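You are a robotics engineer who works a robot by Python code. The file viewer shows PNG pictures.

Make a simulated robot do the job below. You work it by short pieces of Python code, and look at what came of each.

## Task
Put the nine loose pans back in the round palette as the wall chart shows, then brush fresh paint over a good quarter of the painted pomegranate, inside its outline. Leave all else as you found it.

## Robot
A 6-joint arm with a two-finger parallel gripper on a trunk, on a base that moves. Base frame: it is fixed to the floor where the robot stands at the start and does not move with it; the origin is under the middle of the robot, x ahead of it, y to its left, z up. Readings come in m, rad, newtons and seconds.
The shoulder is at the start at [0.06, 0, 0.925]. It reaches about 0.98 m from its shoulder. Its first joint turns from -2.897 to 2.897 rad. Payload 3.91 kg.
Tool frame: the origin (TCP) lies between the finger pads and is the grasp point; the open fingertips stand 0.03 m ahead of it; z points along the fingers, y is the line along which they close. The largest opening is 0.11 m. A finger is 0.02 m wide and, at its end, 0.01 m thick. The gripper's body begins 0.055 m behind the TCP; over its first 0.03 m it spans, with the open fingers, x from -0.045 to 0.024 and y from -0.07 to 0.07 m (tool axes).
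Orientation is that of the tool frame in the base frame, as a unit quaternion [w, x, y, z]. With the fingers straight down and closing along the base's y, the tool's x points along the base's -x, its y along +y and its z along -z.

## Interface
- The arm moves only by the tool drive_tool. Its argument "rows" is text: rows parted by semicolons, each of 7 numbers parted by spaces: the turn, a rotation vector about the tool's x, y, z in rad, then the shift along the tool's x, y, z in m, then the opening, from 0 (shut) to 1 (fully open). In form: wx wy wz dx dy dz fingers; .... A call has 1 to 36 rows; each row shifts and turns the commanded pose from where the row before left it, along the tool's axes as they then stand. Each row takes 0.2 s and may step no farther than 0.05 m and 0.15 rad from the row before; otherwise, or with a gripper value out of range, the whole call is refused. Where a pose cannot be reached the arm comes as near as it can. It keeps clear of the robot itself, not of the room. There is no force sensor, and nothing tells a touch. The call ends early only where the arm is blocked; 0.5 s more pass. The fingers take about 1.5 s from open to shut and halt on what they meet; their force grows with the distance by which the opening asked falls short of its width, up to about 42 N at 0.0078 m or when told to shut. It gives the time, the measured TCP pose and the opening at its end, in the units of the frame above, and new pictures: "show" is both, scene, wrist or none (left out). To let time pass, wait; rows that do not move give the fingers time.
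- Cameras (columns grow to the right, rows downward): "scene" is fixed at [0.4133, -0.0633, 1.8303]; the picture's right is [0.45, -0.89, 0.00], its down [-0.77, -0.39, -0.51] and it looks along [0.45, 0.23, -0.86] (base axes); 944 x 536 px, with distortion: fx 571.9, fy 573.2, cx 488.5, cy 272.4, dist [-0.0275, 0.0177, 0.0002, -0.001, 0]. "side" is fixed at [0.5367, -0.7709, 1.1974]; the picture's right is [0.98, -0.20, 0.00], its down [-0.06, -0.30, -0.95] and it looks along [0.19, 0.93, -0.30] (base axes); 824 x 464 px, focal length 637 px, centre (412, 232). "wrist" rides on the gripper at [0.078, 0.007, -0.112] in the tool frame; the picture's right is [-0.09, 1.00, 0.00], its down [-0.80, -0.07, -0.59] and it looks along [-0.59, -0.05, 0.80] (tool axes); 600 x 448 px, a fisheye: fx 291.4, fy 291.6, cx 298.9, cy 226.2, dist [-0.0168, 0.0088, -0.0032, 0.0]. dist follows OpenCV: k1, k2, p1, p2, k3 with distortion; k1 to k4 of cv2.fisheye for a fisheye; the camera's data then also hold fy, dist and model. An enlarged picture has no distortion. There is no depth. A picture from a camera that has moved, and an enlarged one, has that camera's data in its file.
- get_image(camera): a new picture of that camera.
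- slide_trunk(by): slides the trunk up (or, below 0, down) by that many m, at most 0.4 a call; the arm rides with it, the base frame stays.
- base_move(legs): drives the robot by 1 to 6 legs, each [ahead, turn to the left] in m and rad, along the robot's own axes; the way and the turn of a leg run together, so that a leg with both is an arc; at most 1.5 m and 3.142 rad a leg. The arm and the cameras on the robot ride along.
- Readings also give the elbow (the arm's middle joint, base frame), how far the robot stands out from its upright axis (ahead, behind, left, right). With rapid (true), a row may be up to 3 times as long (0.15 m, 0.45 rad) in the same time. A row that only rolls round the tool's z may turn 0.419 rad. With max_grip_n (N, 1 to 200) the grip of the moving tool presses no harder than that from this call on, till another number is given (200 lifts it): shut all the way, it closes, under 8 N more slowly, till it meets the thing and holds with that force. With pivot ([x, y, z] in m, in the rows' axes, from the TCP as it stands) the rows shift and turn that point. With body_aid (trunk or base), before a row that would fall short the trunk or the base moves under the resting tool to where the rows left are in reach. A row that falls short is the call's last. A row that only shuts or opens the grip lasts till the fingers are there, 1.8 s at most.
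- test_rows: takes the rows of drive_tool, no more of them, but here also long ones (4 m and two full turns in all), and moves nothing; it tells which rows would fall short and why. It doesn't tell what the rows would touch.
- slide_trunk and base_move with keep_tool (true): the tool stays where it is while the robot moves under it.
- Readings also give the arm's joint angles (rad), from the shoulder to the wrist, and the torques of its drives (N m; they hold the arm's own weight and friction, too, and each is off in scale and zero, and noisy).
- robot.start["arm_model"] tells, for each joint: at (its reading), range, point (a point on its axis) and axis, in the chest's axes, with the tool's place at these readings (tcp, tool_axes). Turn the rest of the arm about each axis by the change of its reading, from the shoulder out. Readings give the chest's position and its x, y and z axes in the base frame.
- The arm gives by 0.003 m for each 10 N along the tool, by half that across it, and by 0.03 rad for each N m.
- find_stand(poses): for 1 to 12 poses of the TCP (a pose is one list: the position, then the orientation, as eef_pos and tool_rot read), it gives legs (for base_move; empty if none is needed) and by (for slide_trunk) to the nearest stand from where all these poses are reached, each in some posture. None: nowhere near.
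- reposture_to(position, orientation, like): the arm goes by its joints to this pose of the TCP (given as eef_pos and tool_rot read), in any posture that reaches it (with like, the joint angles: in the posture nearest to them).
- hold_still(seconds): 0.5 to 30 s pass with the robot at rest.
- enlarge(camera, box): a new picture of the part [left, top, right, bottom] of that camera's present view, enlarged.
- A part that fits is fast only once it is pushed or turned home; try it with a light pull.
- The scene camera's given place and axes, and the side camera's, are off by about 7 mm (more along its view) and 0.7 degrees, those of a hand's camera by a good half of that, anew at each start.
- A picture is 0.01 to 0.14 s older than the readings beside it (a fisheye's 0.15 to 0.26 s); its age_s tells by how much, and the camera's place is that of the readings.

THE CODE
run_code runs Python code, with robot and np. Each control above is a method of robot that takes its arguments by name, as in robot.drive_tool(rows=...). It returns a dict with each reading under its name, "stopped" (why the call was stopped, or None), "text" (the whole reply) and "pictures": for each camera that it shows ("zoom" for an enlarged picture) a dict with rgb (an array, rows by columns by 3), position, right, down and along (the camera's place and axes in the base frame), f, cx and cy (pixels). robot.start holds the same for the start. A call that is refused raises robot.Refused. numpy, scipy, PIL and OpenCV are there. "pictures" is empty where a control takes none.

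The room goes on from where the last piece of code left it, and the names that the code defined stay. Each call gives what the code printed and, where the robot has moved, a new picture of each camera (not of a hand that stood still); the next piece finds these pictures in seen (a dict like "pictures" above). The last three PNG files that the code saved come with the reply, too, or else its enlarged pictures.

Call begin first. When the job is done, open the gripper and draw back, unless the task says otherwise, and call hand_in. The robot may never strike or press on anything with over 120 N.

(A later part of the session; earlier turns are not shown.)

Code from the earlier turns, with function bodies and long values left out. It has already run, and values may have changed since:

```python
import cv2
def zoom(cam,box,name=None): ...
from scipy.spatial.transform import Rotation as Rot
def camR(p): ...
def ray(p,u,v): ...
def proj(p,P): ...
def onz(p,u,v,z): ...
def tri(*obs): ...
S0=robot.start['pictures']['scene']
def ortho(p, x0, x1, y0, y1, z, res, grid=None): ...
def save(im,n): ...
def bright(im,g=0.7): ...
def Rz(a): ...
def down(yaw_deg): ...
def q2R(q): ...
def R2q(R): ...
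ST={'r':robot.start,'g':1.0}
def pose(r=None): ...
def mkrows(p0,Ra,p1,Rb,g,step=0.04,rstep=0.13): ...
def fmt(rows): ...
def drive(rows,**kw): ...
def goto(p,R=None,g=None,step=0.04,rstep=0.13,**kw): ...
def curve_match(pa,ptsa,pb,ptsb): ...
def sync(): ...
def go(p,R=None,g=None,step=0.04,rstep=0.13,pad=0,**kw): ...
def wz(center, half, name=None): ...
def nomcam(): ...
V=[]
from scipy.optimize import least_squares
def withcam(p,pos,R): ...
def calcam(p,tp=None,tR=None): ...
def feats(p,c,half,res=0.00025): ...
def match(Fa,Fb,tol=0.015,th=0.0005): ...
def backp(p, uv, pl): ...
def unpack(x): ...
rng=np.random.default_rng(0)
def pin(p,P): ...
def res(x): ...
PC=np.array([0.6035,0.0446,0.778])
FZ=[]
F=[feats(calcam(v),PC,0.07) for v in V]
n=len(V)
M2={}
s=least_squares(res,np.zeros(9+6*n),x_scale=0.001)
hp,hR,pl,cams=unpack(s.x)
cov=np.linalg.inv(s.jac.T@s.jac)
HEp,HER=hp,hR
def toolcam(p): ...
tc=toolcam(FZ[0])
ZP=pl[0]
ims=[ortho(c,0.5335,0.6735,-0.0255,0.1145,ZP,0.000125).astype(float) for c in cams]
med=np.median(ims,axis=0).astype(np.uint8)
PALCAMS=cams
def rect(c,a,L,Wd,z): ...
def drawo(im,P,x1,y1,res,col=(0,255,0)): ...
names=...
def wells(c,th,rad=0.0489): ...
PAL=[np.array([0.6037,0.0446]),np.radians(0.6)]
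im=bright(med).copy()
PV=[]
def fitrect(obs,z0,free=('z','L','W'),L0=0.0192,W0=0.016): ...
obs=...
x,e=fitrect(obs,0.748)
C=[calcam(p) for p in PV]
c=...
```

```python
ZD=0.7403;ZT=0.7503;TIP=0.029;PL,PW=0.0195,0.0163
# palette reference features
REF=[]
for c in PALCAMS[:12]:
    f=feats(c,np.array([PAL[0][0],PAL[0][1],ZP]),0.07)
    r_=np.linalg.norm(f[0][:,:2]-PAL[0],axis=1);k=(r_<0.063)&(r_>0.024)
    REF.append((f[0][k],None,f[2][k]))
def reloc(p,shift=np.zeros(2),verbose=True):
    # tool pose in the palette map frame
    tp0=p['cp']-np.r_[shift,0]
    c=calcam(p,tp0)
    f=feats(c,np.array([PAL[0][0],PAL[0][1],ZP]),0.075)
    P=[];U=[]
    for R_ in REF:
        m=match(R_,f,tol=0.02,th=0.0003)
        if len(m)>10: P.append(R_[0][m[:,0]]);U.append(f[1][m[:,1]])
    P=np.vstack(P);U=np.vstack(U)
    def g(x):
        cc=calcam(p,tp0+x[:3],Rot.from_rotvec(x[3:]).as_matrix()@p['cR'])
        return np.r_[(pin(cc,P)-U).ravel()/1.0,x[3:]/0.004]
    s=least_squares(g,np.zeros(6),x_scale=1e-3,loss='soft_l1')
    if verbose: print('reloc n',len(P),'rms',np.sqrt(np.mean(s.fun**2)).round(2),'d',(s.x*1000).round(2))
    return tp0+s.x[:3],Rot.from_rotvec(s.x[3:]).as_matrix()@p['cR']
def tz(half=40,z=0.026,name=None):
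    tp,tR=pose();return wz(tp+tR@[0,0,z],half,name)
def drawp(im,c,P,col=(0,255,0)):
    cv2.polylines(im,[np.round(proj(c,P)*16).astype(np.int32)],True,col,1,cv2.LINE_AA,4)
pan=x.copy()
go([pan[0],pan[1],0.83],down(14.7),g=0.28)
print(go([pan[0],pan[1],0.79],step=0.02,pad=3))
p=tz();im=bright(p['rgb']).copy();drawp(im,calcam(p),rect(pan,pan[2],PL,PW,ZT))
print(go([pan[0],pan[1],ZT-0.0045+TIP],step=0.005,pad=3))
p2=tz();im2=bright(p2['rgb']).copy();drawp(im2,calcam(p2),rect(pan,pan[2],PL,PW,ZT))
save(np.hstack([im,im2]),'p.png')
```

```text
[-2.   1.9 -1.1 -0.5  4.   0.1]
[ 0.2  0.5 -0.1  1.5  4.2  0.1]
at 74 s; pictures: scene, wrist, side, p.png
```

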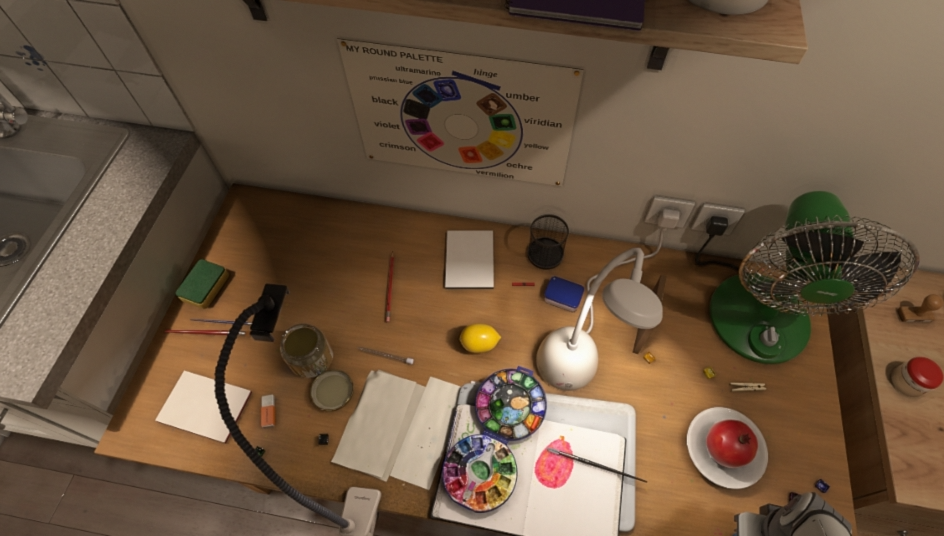

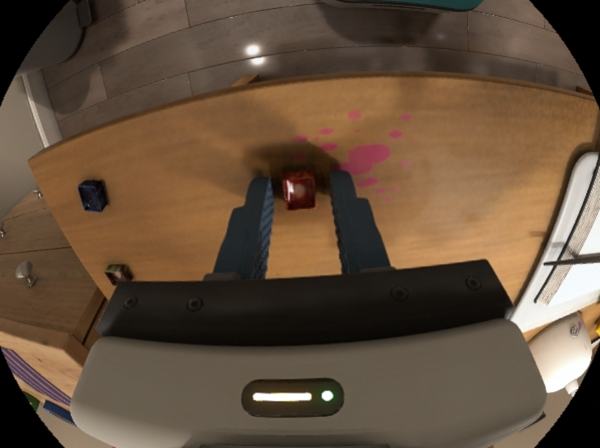

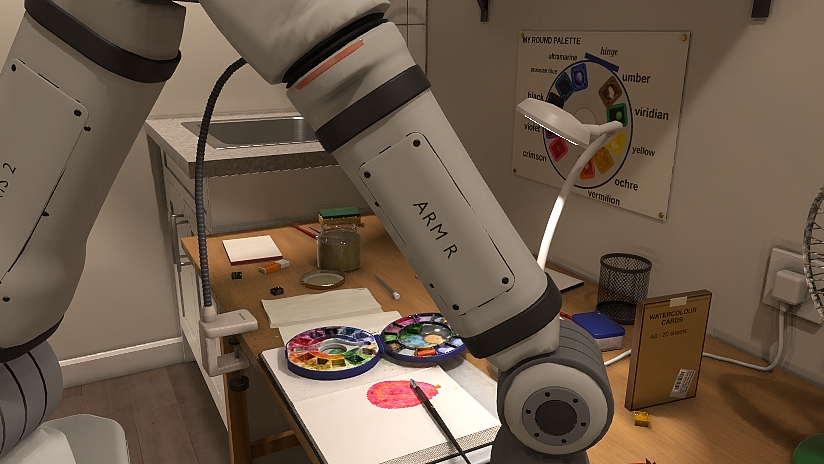

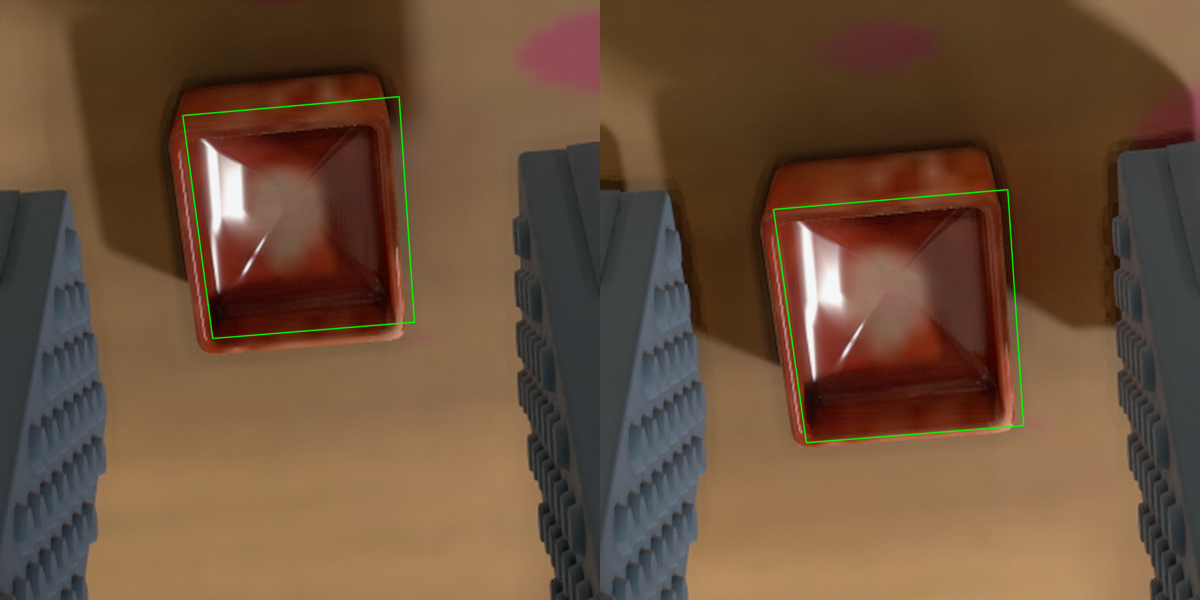

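```python
def grip(g,n=None,pad=1):
    kw={} if n is None else {'max_grip_n':n}
    r=drive([[0,0,0,0,0,0,g]]*(1+pad),**kw);return r['opening']
print(grip(0,10,pad=2))
p1=tz()
go(ST['cp']+[0,0,0.012],step=0.006);go(ST['cp']+[0,0,0.06],pad=2)
print(ST['r']['opening'])
p2=tz()
ims=[]
for p in (p1,p2):
    im=bright(p['rgb']).copy();drawp(im,toolcam(p),rect([0,0],0,PL,PW,TIP-0.0045));ims.append(im)
save(np.hstack(ims),'p.png')
```

```text
0.0158
0.0158
at 78 s; pictures: scene, wrist, side, p.png
```

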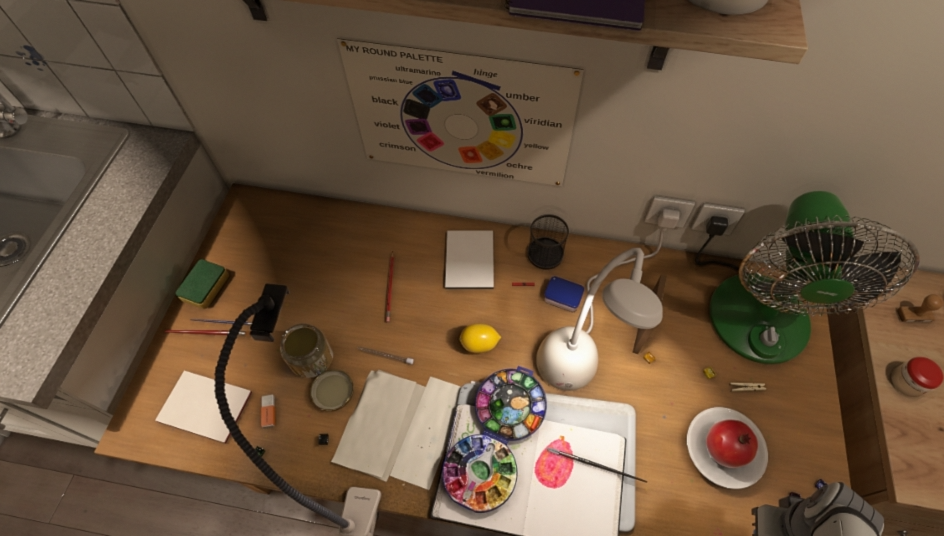

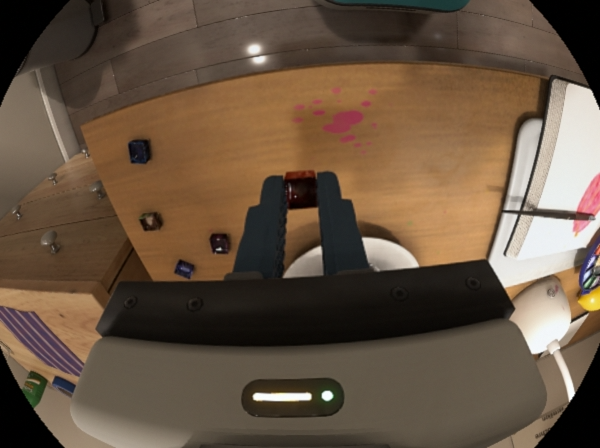

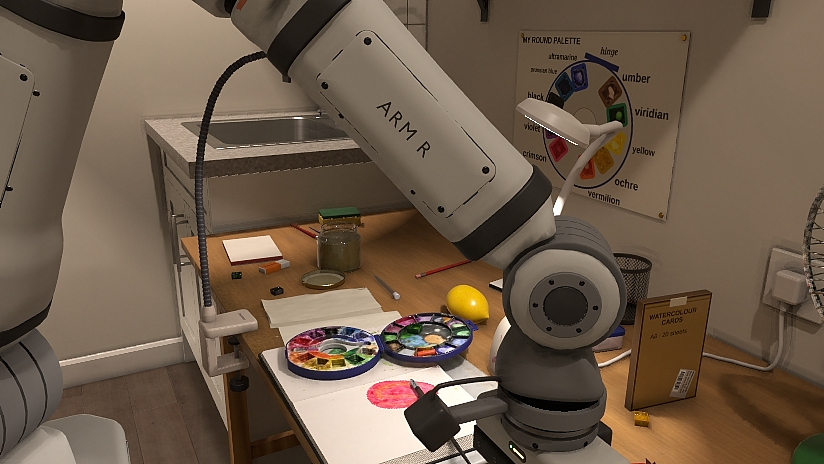

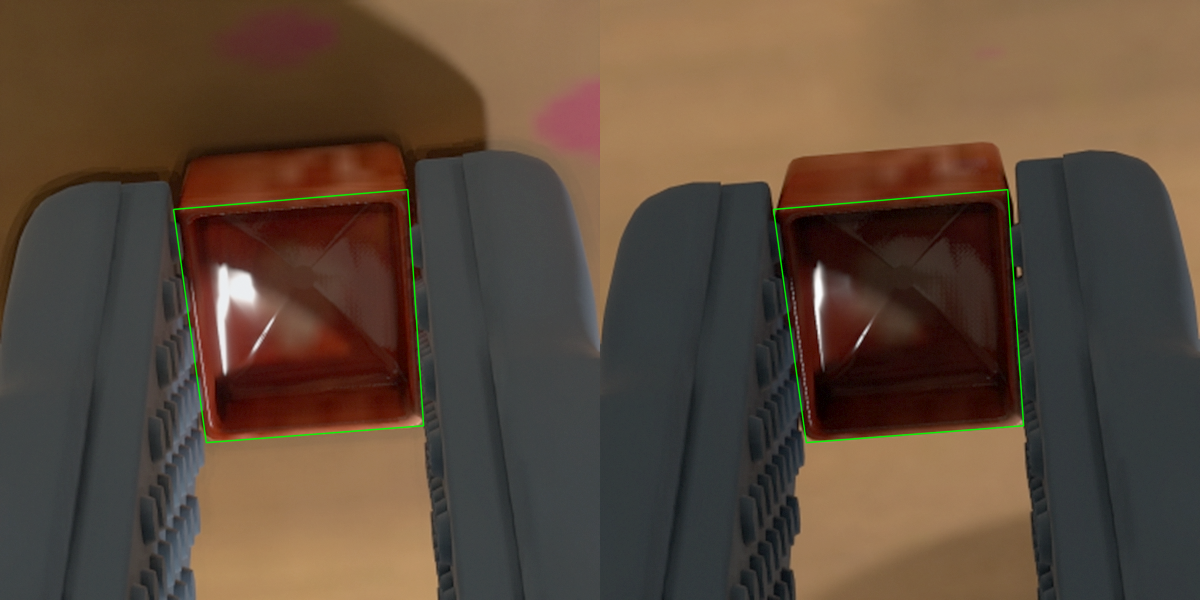

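```python
WL=wells(*PAL)
SH=np.zeros(2)
def align(name,yaw,h,off=(0,0),n=3,tol=0.00025):
    # h: height of TCP over palette top; off: pan centre in tool xy
    c,a=WL[name];R=down(yaw)
    tgt=np.r_[c,ZP+h]-R@np.r_[off,0]
    for i in range(n+1):
        p=wz(ST['cp']+R@[0.0,0,0.035],110)
        tp,tR=reloc(p,SH)
        err=(tp+tR@[off[0],off[1],0.034])-(tgt+R@[off[0],off[1],0.034])
        print('err mm',(err*1000).round(2),'rot',(Rot.from_matrix(tR@R.T).as_rotvec()*1000).round(1))
        if i==n or (np.linalg.norm(err[:2])<tol and abs(err[2])<0.0006): break
        go(ST['cp']-err,pad=3)
    return tp,tR
def wellyaw(name,flip=False):
    a=np.degrees(WL[name][1])+(0 if flip else 180)
    return (a+125)%360-125
def over(name,yaw):
    c,a=WL[name];c=c+SH
    go([ST['cp'][0],ST['cp'][1],0.87])
    go([c[0],c[1],0.87],down(yaw))
    go([c[0],c[1],ZP+0.05],step=0.025)
    go([c[0],c[1],ZP+0.039],step=0.005,pad=4)
yaw=wellyaw('verm');print(yaw)
over('verm',yaw)
tp,tR=align('verm',yaw,0.038)
p=tz(45);im=bright(p['rgb']).copy();cc=calcam(p,tp,tR);drawp(im,cc,rect(*WL['verm'],0.021,0.0182,ZP));drawp(im,toolcam(p),rect([0,0],0,PL,PW,TIP-0.0045),(255,255,0))
ps=zoom('side',[300,320,390,390])
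save(np.hstack([im,cv2.resize(bright(ps['rgb']),(1066,600))]),'p.png')
```

```text
30.600000000000023
reloc n 1474 rms 0.28 d [ 0.24  0.49 -0.09  3.19  4.03 -3.47]
err mm [0.1  0.6  0.91] rot [ 3.2  4.  -3.5]
reloc n 1426 rms 0.3 d [ 0.24  0.68  0.18  3.75  3.38 -3.39]
err mm [0.03 0.21 0.27] rot [ 3.7  3.4 -3.4]
at 84 s; pictures: scene, wrist, side, p.png
```

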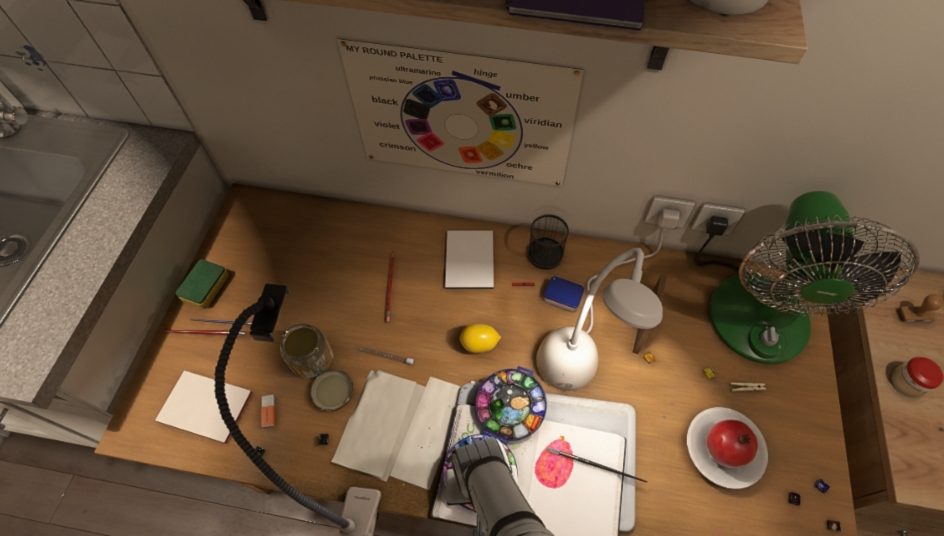

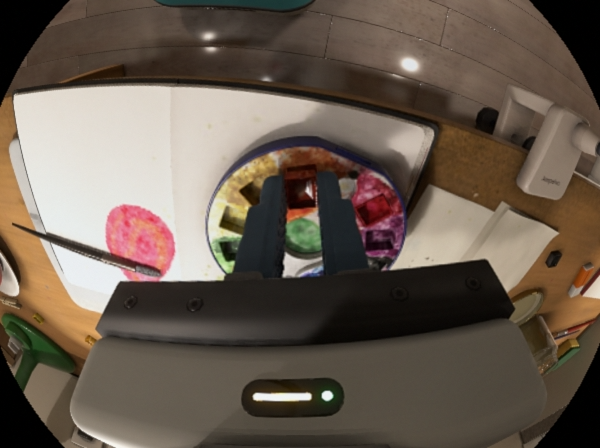

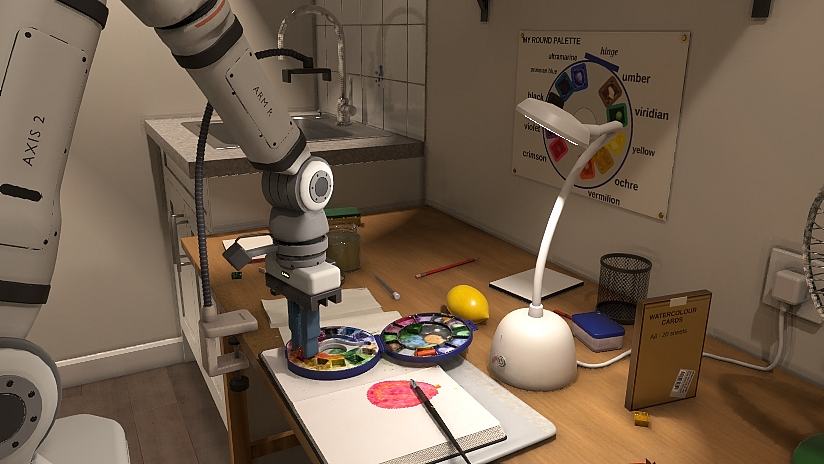

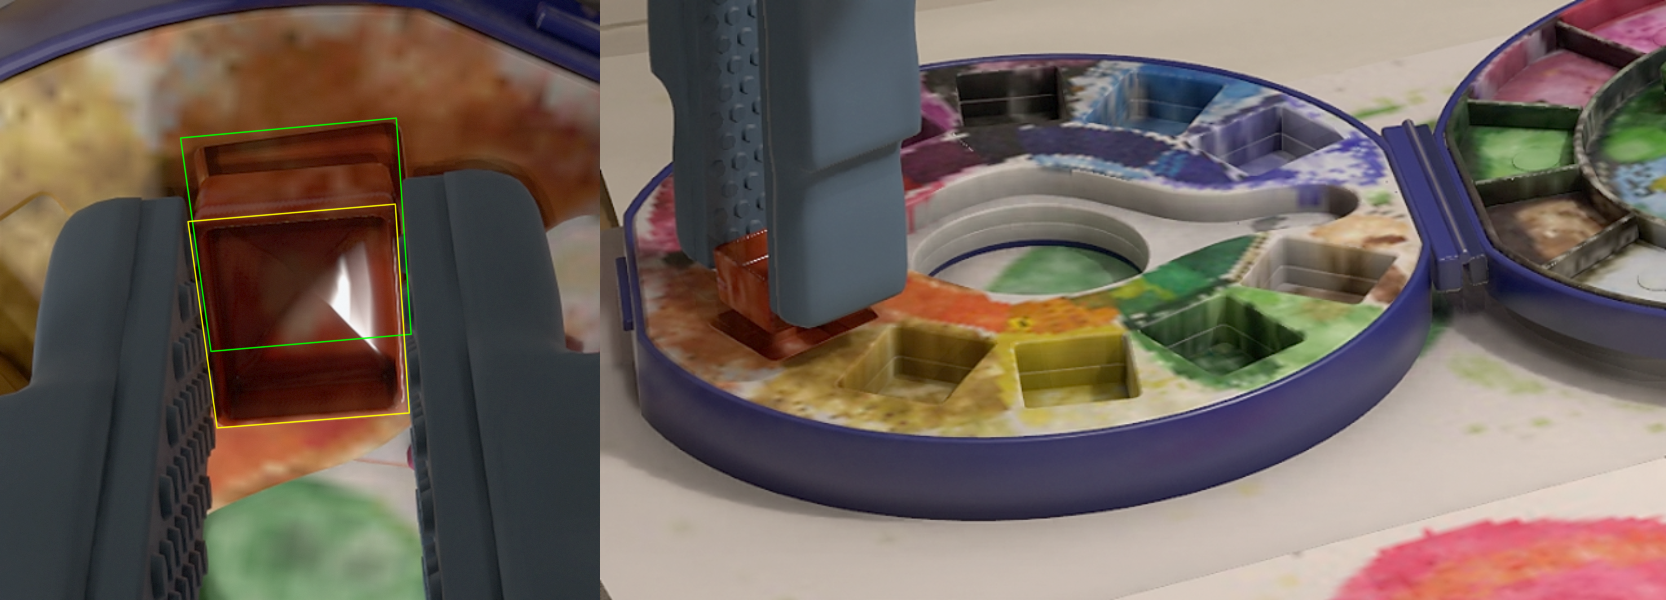

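```python
def ov(name,p,tp,tR):
    im=bright(p['rgb']).copy();cc=calcam(p,tp,tR);drawp(im,cc,rect(*WL[name],0.021,0.0182,ZP));drawp(im,toolcam(p),rect([0,0],0,PL,PW,TIP-0.0045),(255,255,0));return im
go(ST['cp']-[0,0,0.0077],step=0.002,pad=3)
tp,tR=align('verm',yaw,0.0305,n=0)
i1=ov('verm',tz(45),tp,tR);s1=zoom('side',[300,320,390,390])
print(grip(0.22,pad=2))
i2=ov('verm',tz(45),tp,tR)
go(ST['cp']+[0,0,0.03],step=0.01,pad=2)
s2=zoom('side',[300,320,390,390])
save(np.hstack([i1,i2]),'p.png');save(bright(np.vstack([s1['rgb'],s2['rgb']])),'s.png')
```

```text
reloc n 1324 rms 0.31 d [ 0.14  1.05  2.55  3.26  1.74 -3.19]
err mm [-0.02  0.57  2.44] rot [ 3.3  1.7 -3.2]
0.0241
at 88 s; pictures: scene, wrist, side, p.png, s.png
```

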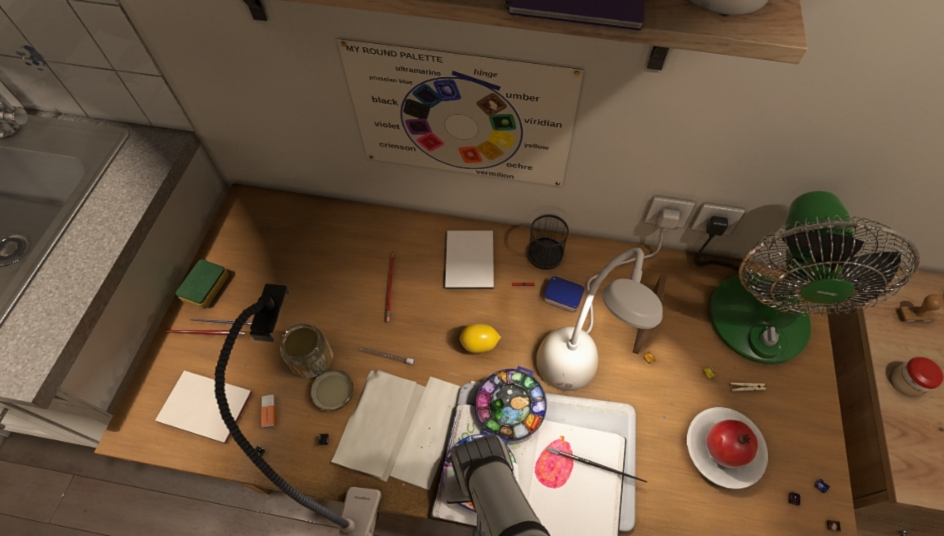

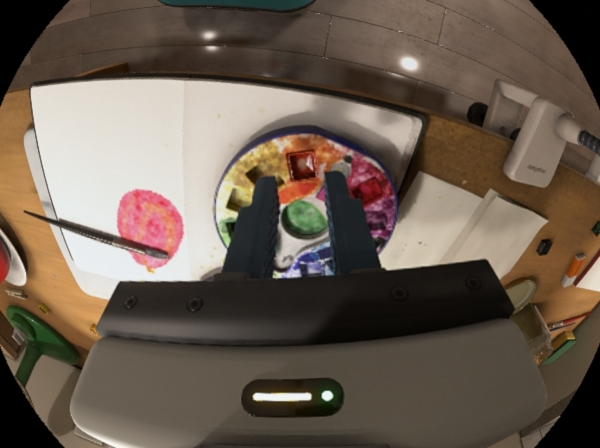

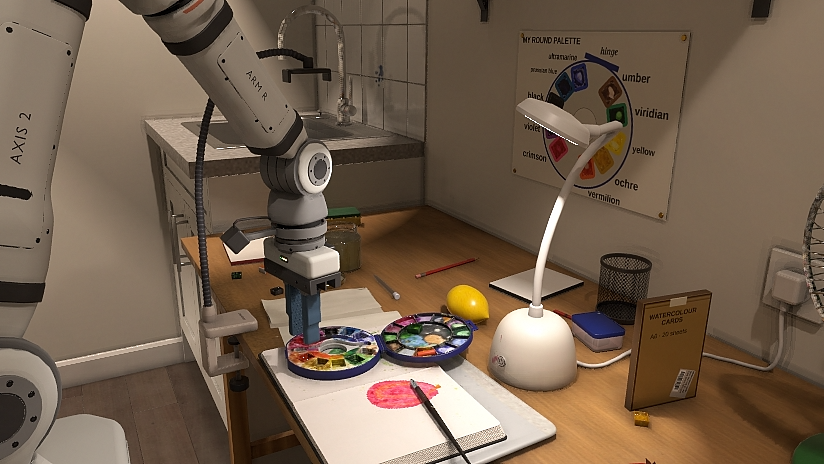

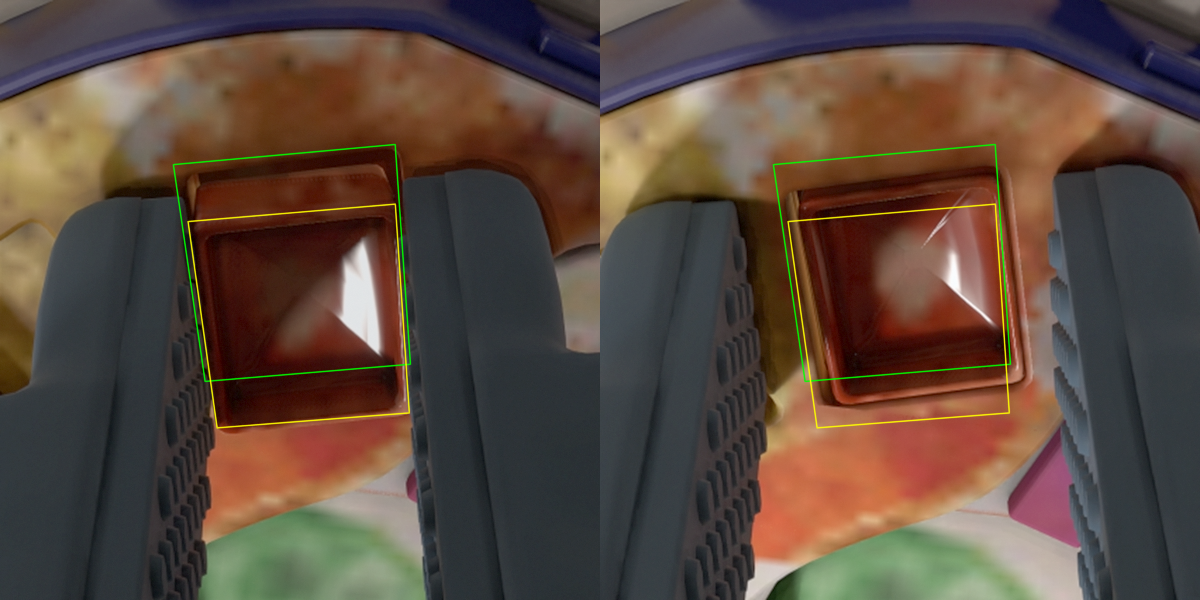

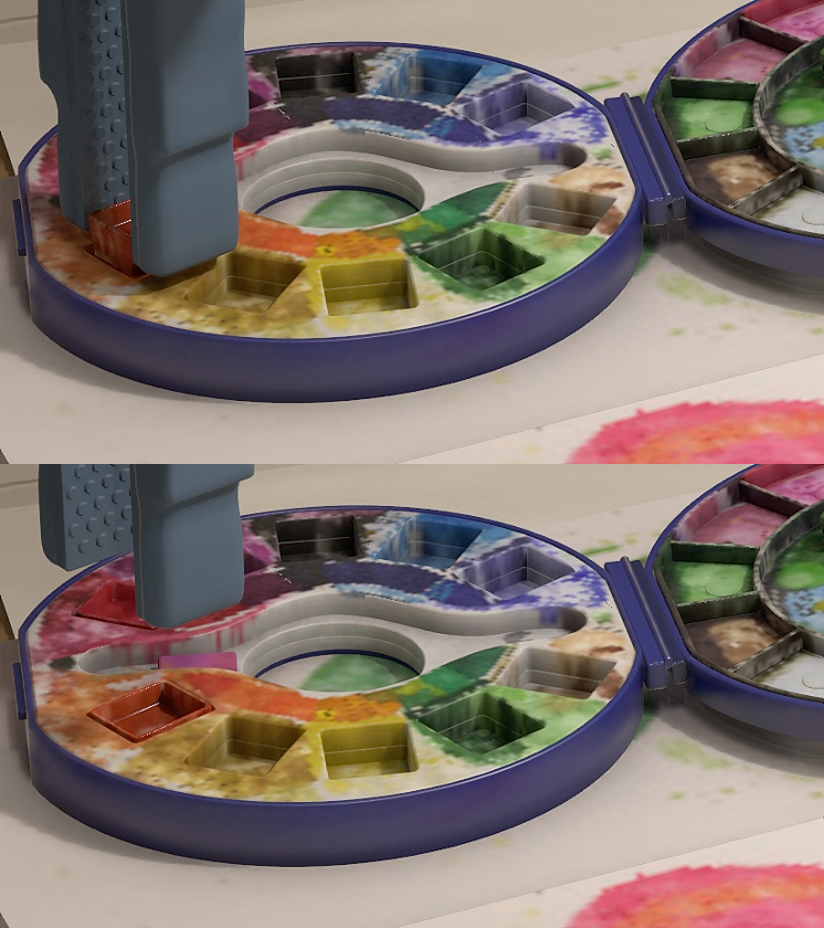

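```python
go(ST['cp']+[0,0,0.015],pad=3)
s2=zoom('side',[282,325,342,370]);save(bright(s2['rgb']),'s.png')
def trk(n=5,dt=0.5):
    for i in range(n):
        p=wz(np.r_[PAL[0],ZP],100);tp,tR=reloc(p,SH,False)
        print(ST['r']['time'],((tp-ST['cp'])*1000).round(2),((pose()[0]-ST['cp'])*1000).round(1),(Rot.from_matrix(tR@ST['cR'].T).as_rotvec()*1000).round(1))
        if i<n-1: ST['r']=robot.hold_still(seconds=dt)
trk(3)
print('down 7.7');go(ST['cp']-[0,0,0.0077],step=0.002,pad=3);trk(4)
print('down 7.7');go(ST['cp']-[0,0,0.0077],step=0.002,pad=0);trk(4)
```

```text
89.3 [-0.25  0.22 -0.53] [-0.8  0.1 -0.7] [ 3.   1.4 -3.1]
89.8 [-0.28  0.26 -0.55] [-0.8  0.2 -0.8] [ 3.2  1.1 -3.1]
90.3 [-0.29  0.26 -0.55] [-0.8  0.2 -0.8] [ 3.1  1.2 -3.2]
down 7.7
91.8 [0.09 0.6  0.03] [-0.3 -0.3 -0.2] [ 3.1  1.6 -3. ]
92.3 [0.11 0.65 0.09] [-0.3 -0.3 -0.1] [ 3.3  1.4 -3.1]
92.8 [0.11 0.65 0.07] [-0.3 -0.3 -0.1] [ 3.3  1.4 -3.1]
93.3 [0.09 0.66 0.04] [-0.3 -0.3 -0.2] [ 3.2  1.2 -3.1]
down 7.7
94.5 [0.51 1.1  1.1 ] [-0.6  1.9 -0.8] [ 3.4  1.1 -3.2]
95.0 [ 0.49  1.05 -0.29] [-0.7  1.8 -0.6] [ 3.4  1.3 -2.9]
95.5 [ 0.47  1.07 -0.19] [-0.7  1.8 -0.6] [ 3.1  1.  -3.1]
96.0 [ 0.49  1.04 -0.21] [-0.7  1.8 -0.6] [ 3.5  1.3 -3. ]
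at 96 s; pictures: scene, wrist, side, s.png
```

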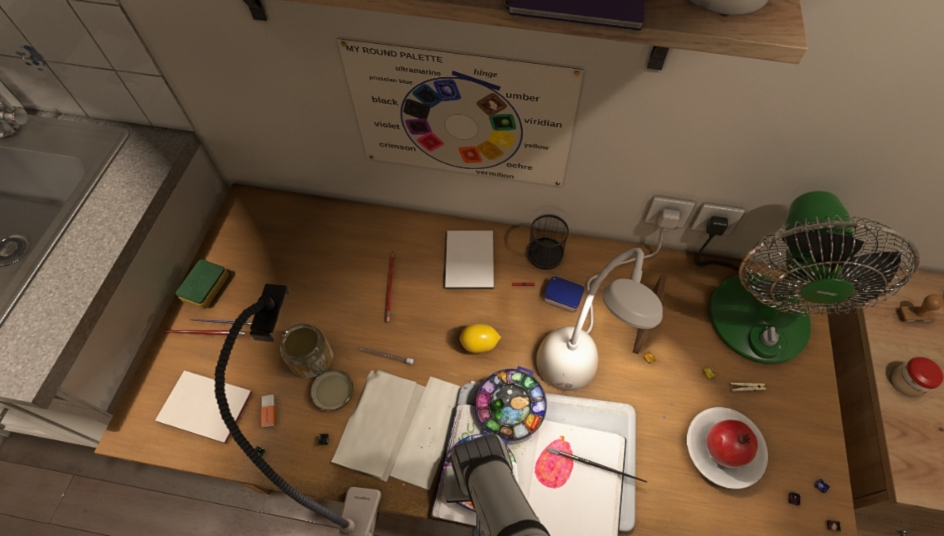

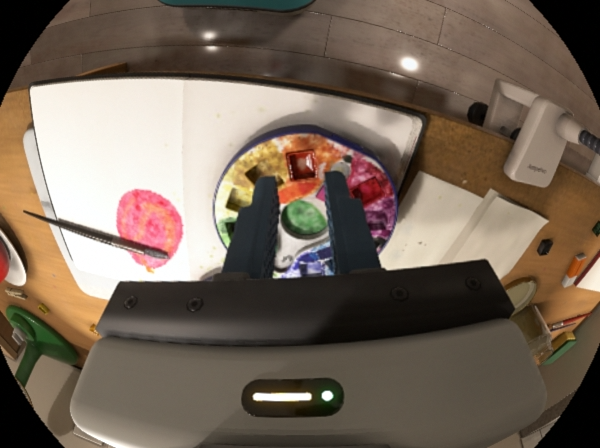

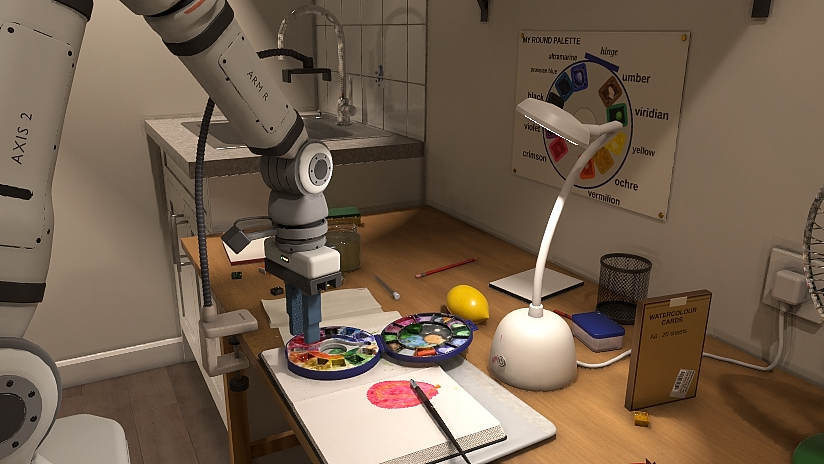

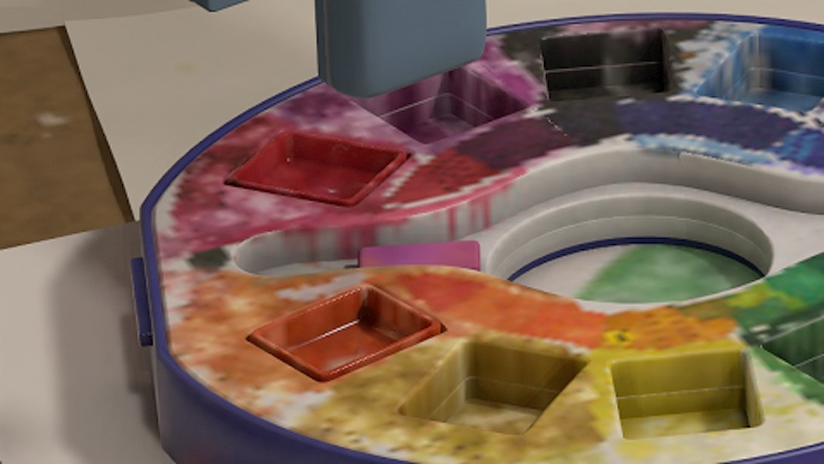

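```python
def full():
    p=robot.get_image(camera='wrist')['pictures']['wrist'];p['cp'],p['cR']=ST['cp'].copy(),ST['cR'].copy();return p
go([ST['cp'][0],ST['cp'][1],0.88],g=0.6)
go([0.68,-0.42,0.92],down(15))
go([0.76,-0.50,0.92],down(15),pad=3)
f1=full()
go([0.80,-0.50,0.87],down(15),g=1,pad=3)
f2=full()
zq=wz(np.array([0.795,-0.53,ZT]),90)
c=calcam(zq)
im=ortho(c,0.70,0.88,-0.60,-0.45,ZT,0.00018);save(bright(im,0.6),'o.png')
save(np.hstack([f1['rgb'],f2['rgb']]),'f.png')
```

```text
at 102 s; pictures: scene, wrist, side, o.png, f.png
```

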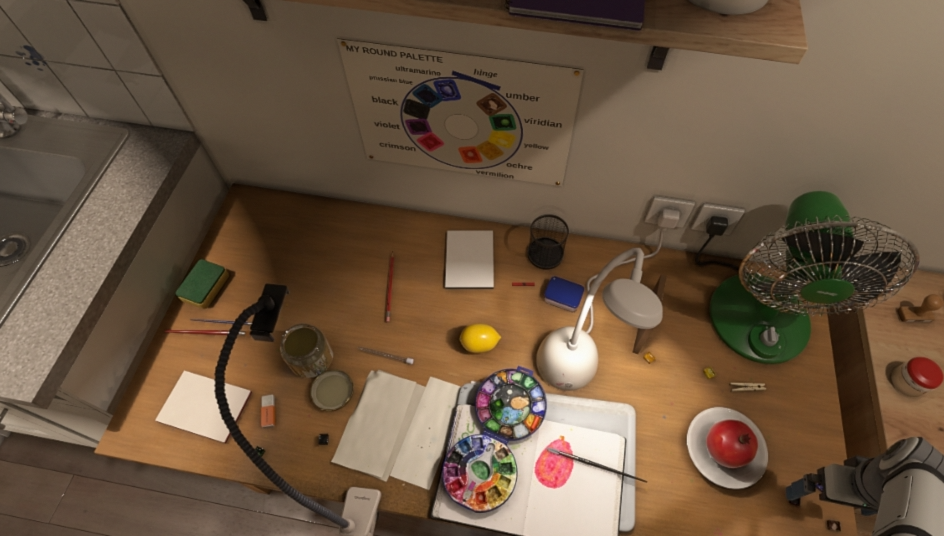

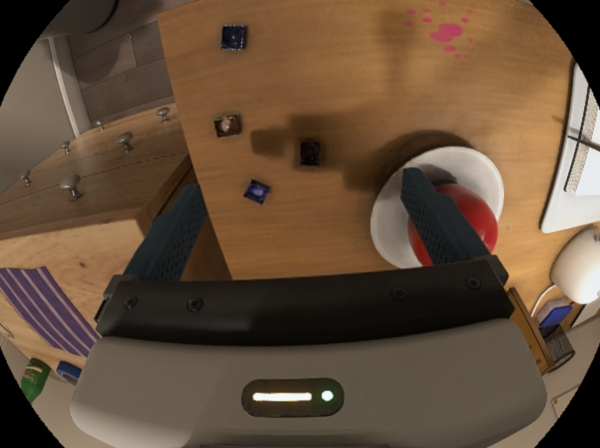

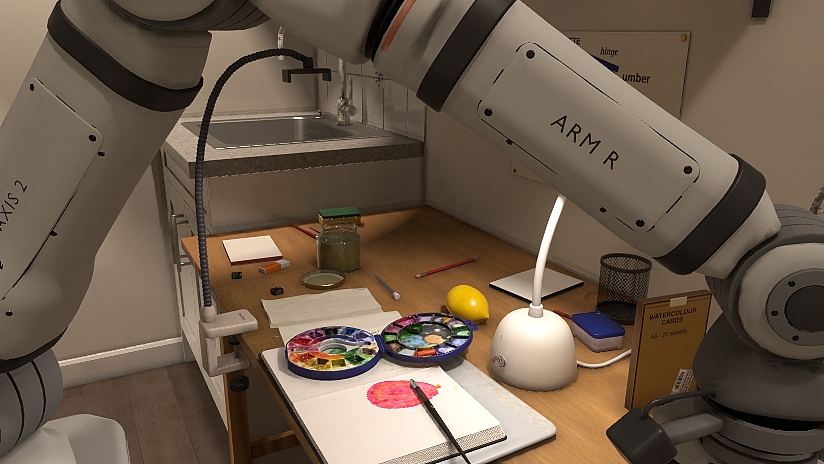

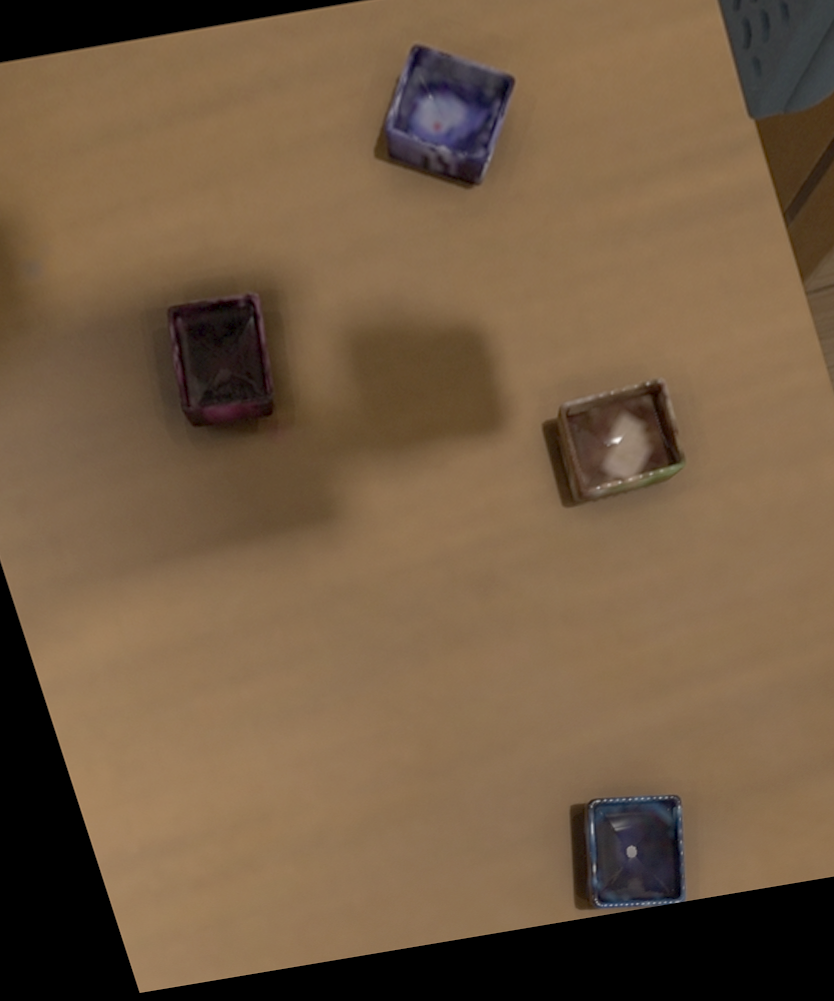

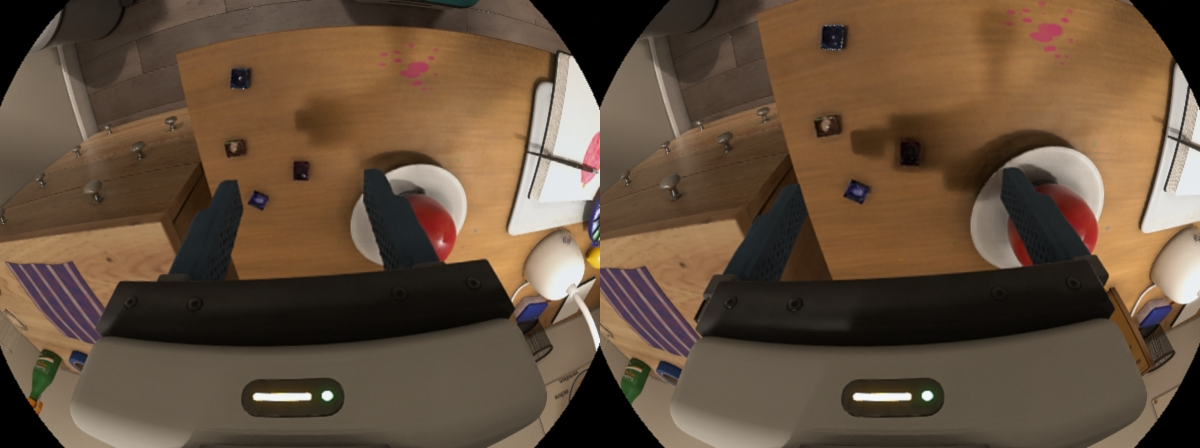

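```python
print('dresser corner',tri((calcam(f1),162,220),(calcam(f2),137,219),(S0,897,503)))
print('dresser edge',[onz(S0,u,v,0.85) for u,v in [(897,503),(880,400),(866,320)]])
print('pomegranate',tri((calcam(f2),455,226),(S0,732,443)))
def fromortho(pts,x1,y1,res):
    P=np.array([[x1-v*res,y1-u*res] for u,v in pts])
    e1=(P[1]-P[0]+P[2]-P[3])/2;e2=(P[2]-P[1]+P[3]-P[0])/2
    if np.linalg.norm(e1)<np.linalg.norm(e2): e1,e2=e2,e1
    a1=np.arctan2(e1[1],e1[0]);a2=np.arctan2(e2[1],e2[0])+np.pi/2
    a=a1+((a2-a1+np.pi/2)%np.pi-np.pi/2)/2
    a=(np.degrees(a)+90)%180-90
    return np.array([*P.mean(0),a]),np.linalg.norm(e1),np.linalg.norm(e2)
PANS={}
for k,pts in {'ultra':[(413,42),(518,76),(489,160),(385,127)],'violet':[(166,306),(259,292),(275,399),(183,412)],'umber':[(558,404),(665,377),(686,467),(580,494)],'prussian':[(588,797),(682,794),(685,904),(592,907)]}.items():
    o=fromortho(pts,0.88,-0.45,0.00018);PANS[k]=o[0];print(k,o,wellyaw(k),wellyaw(k,True))
```

```text
dresser corner (array([ 0.8516, -0.6144,  0.8198]), array([0.004 , 0.0017, 0.0044]))
dresser edge [array([ 0.8373, -0.5932,  0.85  ]), array([ 1.0043, -0.5447,  0.85  ]), array([ 1.1564, -0.4989,  0.85  ])]
pomegranate (array([ 0.8422, -0.3461,  0.7805]), array([0.0015, 0.0015]))
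ultra (array([ 0.8618, -0.5312, 71.7937]), np.float64(0.019752898521482924), np.float64(0.016051822326452542)) 210.60000000000002 30.599999999999994
violet (array([ 0.8166, -0.4897,  8.5551]), np.float64(0.019398706142420907), np.float64(0.016826389987160045)) -59.400000000000034 120.59999999999997
umber (array([  0.8016,  -0.562 , -76.1693]), np.float64(0.019776463283408346), np.float64(0.016655836814762553)) 150.60000000000002 -29.399999999999977
prussian (array([ 0.7269, -0.5646,  1.8301]), np.float64(0.019810020191812005), np.float64(0.016838660873121723)) -119.39999999999998 60.599999999999994
at 102 s; pictures: none, as the robot has not moved
```

```python
def inhand(p,g=0.55):
    im=bright(p['rgb'],g).copy();drawp(im,toolcam(p),rect([0,0],0,PL,PW,TIP-0.0045));return im
def pregrasp(k,yaw=None,zs=0.87):
    x,y,a=PANS[k];yaw=a if yaw is None else yaw
    go([ST['cp'][0],ST['cp'][1],max(zs,ST['cp'][2])])
    go([x,y,zs],down(yaw),g=0.28)
    go([x,y,0.80],step=0.025)
    go([x,y,ZT-0.0045+TIP],step=0.006,pad=3)
    return tz()
def closelift():
    o=grip(0,10,pad=2)
    go(ST['cp']+[0,0,0.012],step=0.006);go(ST['cp']+[0,0,0.05],pad=2)
    print('opening',o,ST['r']['opening'])
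    return tz()
pa=pregrasp('prussian');pb=closelift()
save(np.hstack([inhand(pa),inhand(pb)]),'p.png')
```

```text
opening 0.0163 0.0163
at 112 s; pictures: scene, wrist, side, p.png
```

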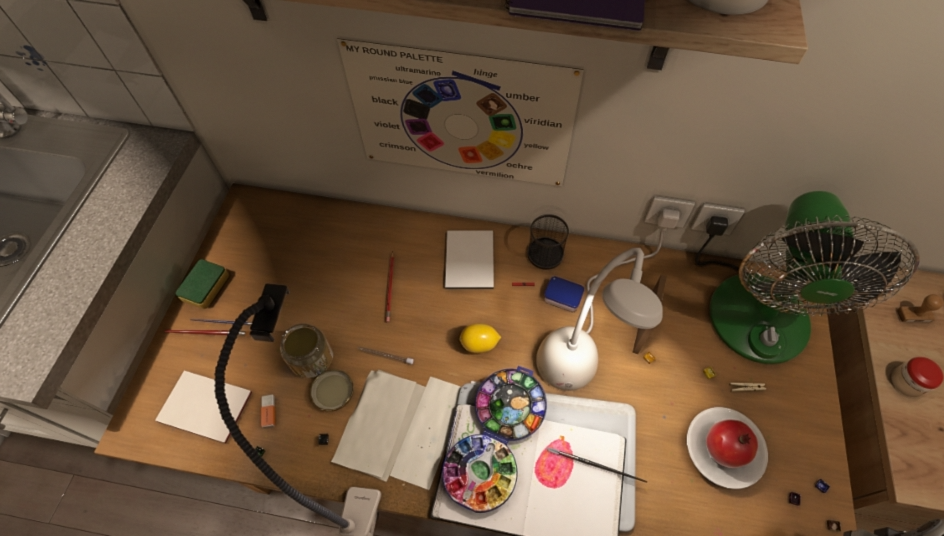

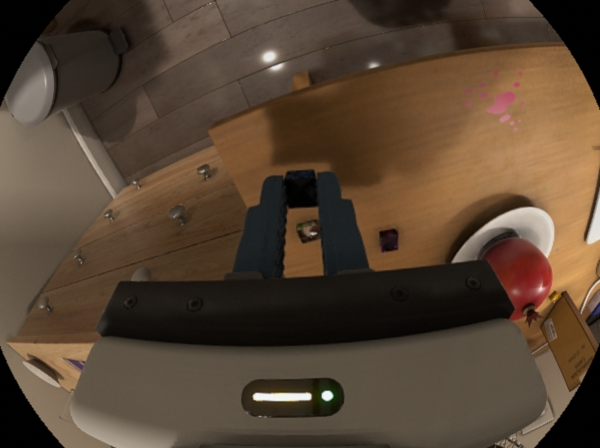

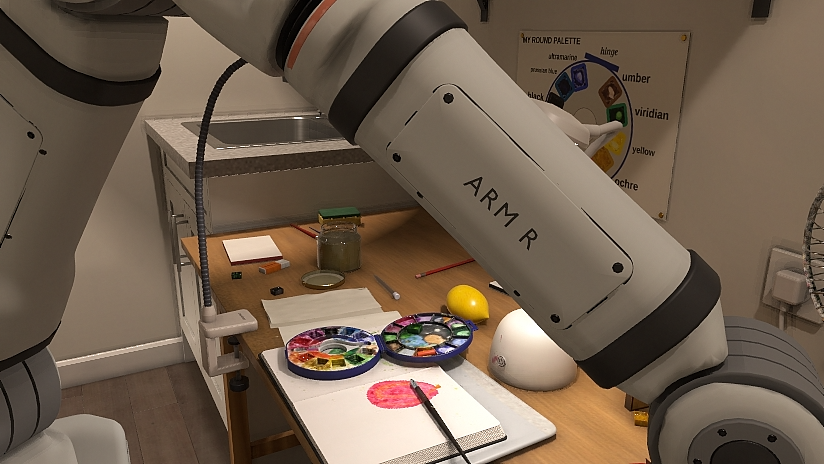

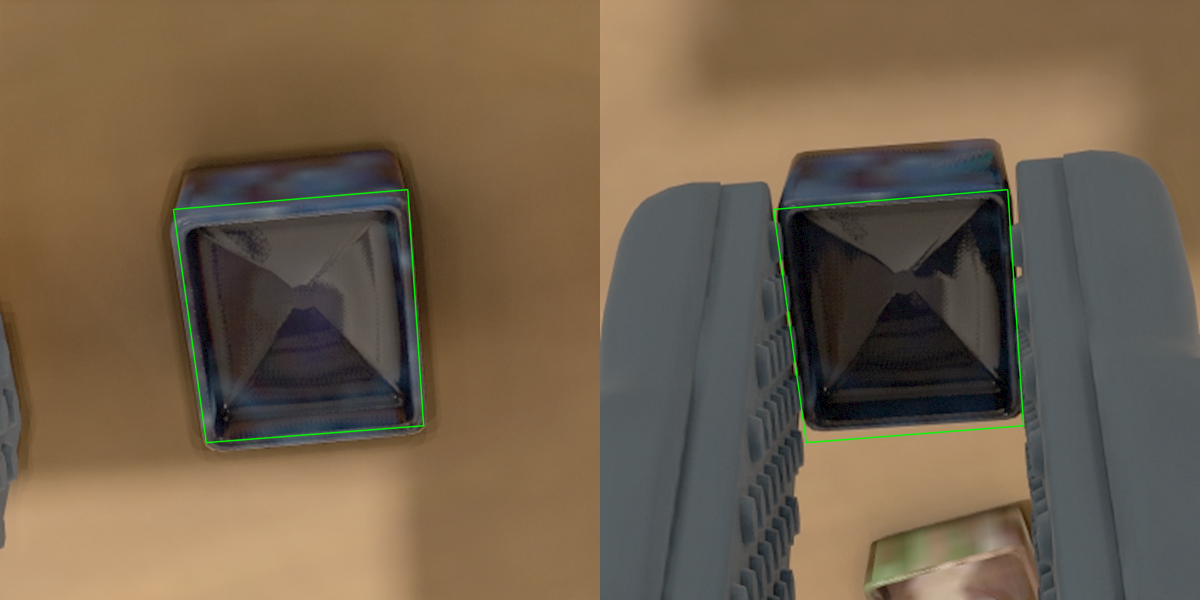

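```python
def panpts(x):
    R=Rot.from_rotvec([0,x[3],0]).as_matrix()
    top=np.array([[PL/2,-PW/2,0],[PL/2,PW/2,0],[-PL/2,PW/2,0],[-PL/2,-PW/2,0],[0.0092,-0.0076,0.01],[0.0092,0.0076,0.01],[0,0,0.01]])
    return top@R.T+x[:3]
def fithand(p,uv):
    c=toolcam(p);uv=np.array(uv,float)
    s=least_squares(lambda x:np.r_[(proj(c,panpts(x)[:len(uv)])-uv).ravel(),(x[2]-0.0245)/0.0004],[0,0,0.0245,0],x_scale=[1e-3,1e-3,1e-3,.05])
    print('top',(s.x[:3]*1000).round(2),'pitch',np.degrees(s.x[3]).round(1),'bottom',(panpts(s.x)[6]*1000).round(2),'rms',np.sqrt(np.mean(s.fun**2)).round(1))
    return s.x
fithand(pb,[(174,210),(408,189),(423,425),(206,441),(190,158),(400,140)])
h=fithand(pb,[(176,210),(410,189),(423,416),(205,433),(193,154),(398,137)])
def where(name,yaw,off=(0,0)):
    c,a=WL[name];R=down(yaw)
    p=wz(ST['cp']+R@[0.0,0,0.035],110);tp,tR=reloc(p,SH,False)
    b=tp+tR@[off[0],off[1],0.034]-np.r_[c,ZP]
    print('pan bottom vs well (tool axes x,y; z up) mm',((R.T@b)[:2]*1000).round(2),(b[2]*1000).round(2),'tcp-cmd',((tp+np.r_[SH,0]-ST['cp'])*1000).round(2))
    return tp,tR,b
k='prussian';yaw=60.6;off=(0.0005,0)
over(k,yaw)
tp,tR=align(k,yaw,0.037,off)
for i in range(3):
    go(ST['cp']-[0,0,0.002],step=0.002,pad=3)
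    tp,tR,b=where(k,yaw,off)
save(ov(k,tz(45),tp,tR),'p.png');s1=zoom('side',[310,305,390,365]);save(bright(s1['rgb']),'s.png')
```

```text
top [-0.57  0.06 25.31] pitch -1.3 bottom [-0.79  0.06 35.31] rms 2.1
top [-0.91  0.1  26.36] pitch 1.2 bottom [-0.7   0.1  36.36] rms 3.1
reloc n 3899 rms 0.34 d [ 0.42  0.82 -0.88 -2.79 -0.02  2.28]
err mm [0.18 0.29 1.12] rot [-2.8 -0.   2.3]
reloc n 3955 rms 0.35 d [ 1.07  0.24 -0.93 -3.4   0.02  2.27]
err mm [ 0.65 -0.6  -0.05] rot [-3.4  0.   2.3]
reloc n 3742 rms 0.34 d [ 0.44  0.21 -0.31 -3.5   0.02  2.06]
err mm [-0.63 -0.04  0.63] rot [-3.5  0.   2.1]
reloc n 3747 rms 0.34 d [ 0.03  0.35 -0.15 -3.12  0.11  2.35]
err mm [-0.42  0.16  0.15] rot [-3.1  0.1  2.4]
pan bottom vs well (tool axes x,y; z up) mm [-0.12  0.35] 2.35 tcp-cmd [0.17 0.42 1.05]
pan bottom vs well (tool axes x,y; z up) mm [-0.17  0.4 ] 2.01 tcp-cmd [0.11 0.44 2.71]
pan bottom vs well (tool axes x,y; z up) mm [0.07 0.31] 0.72 tcp-cmd [0.11 0.12 3.42]
at 124 s; pictures: scene, wrist, side, p.png, s.png
```

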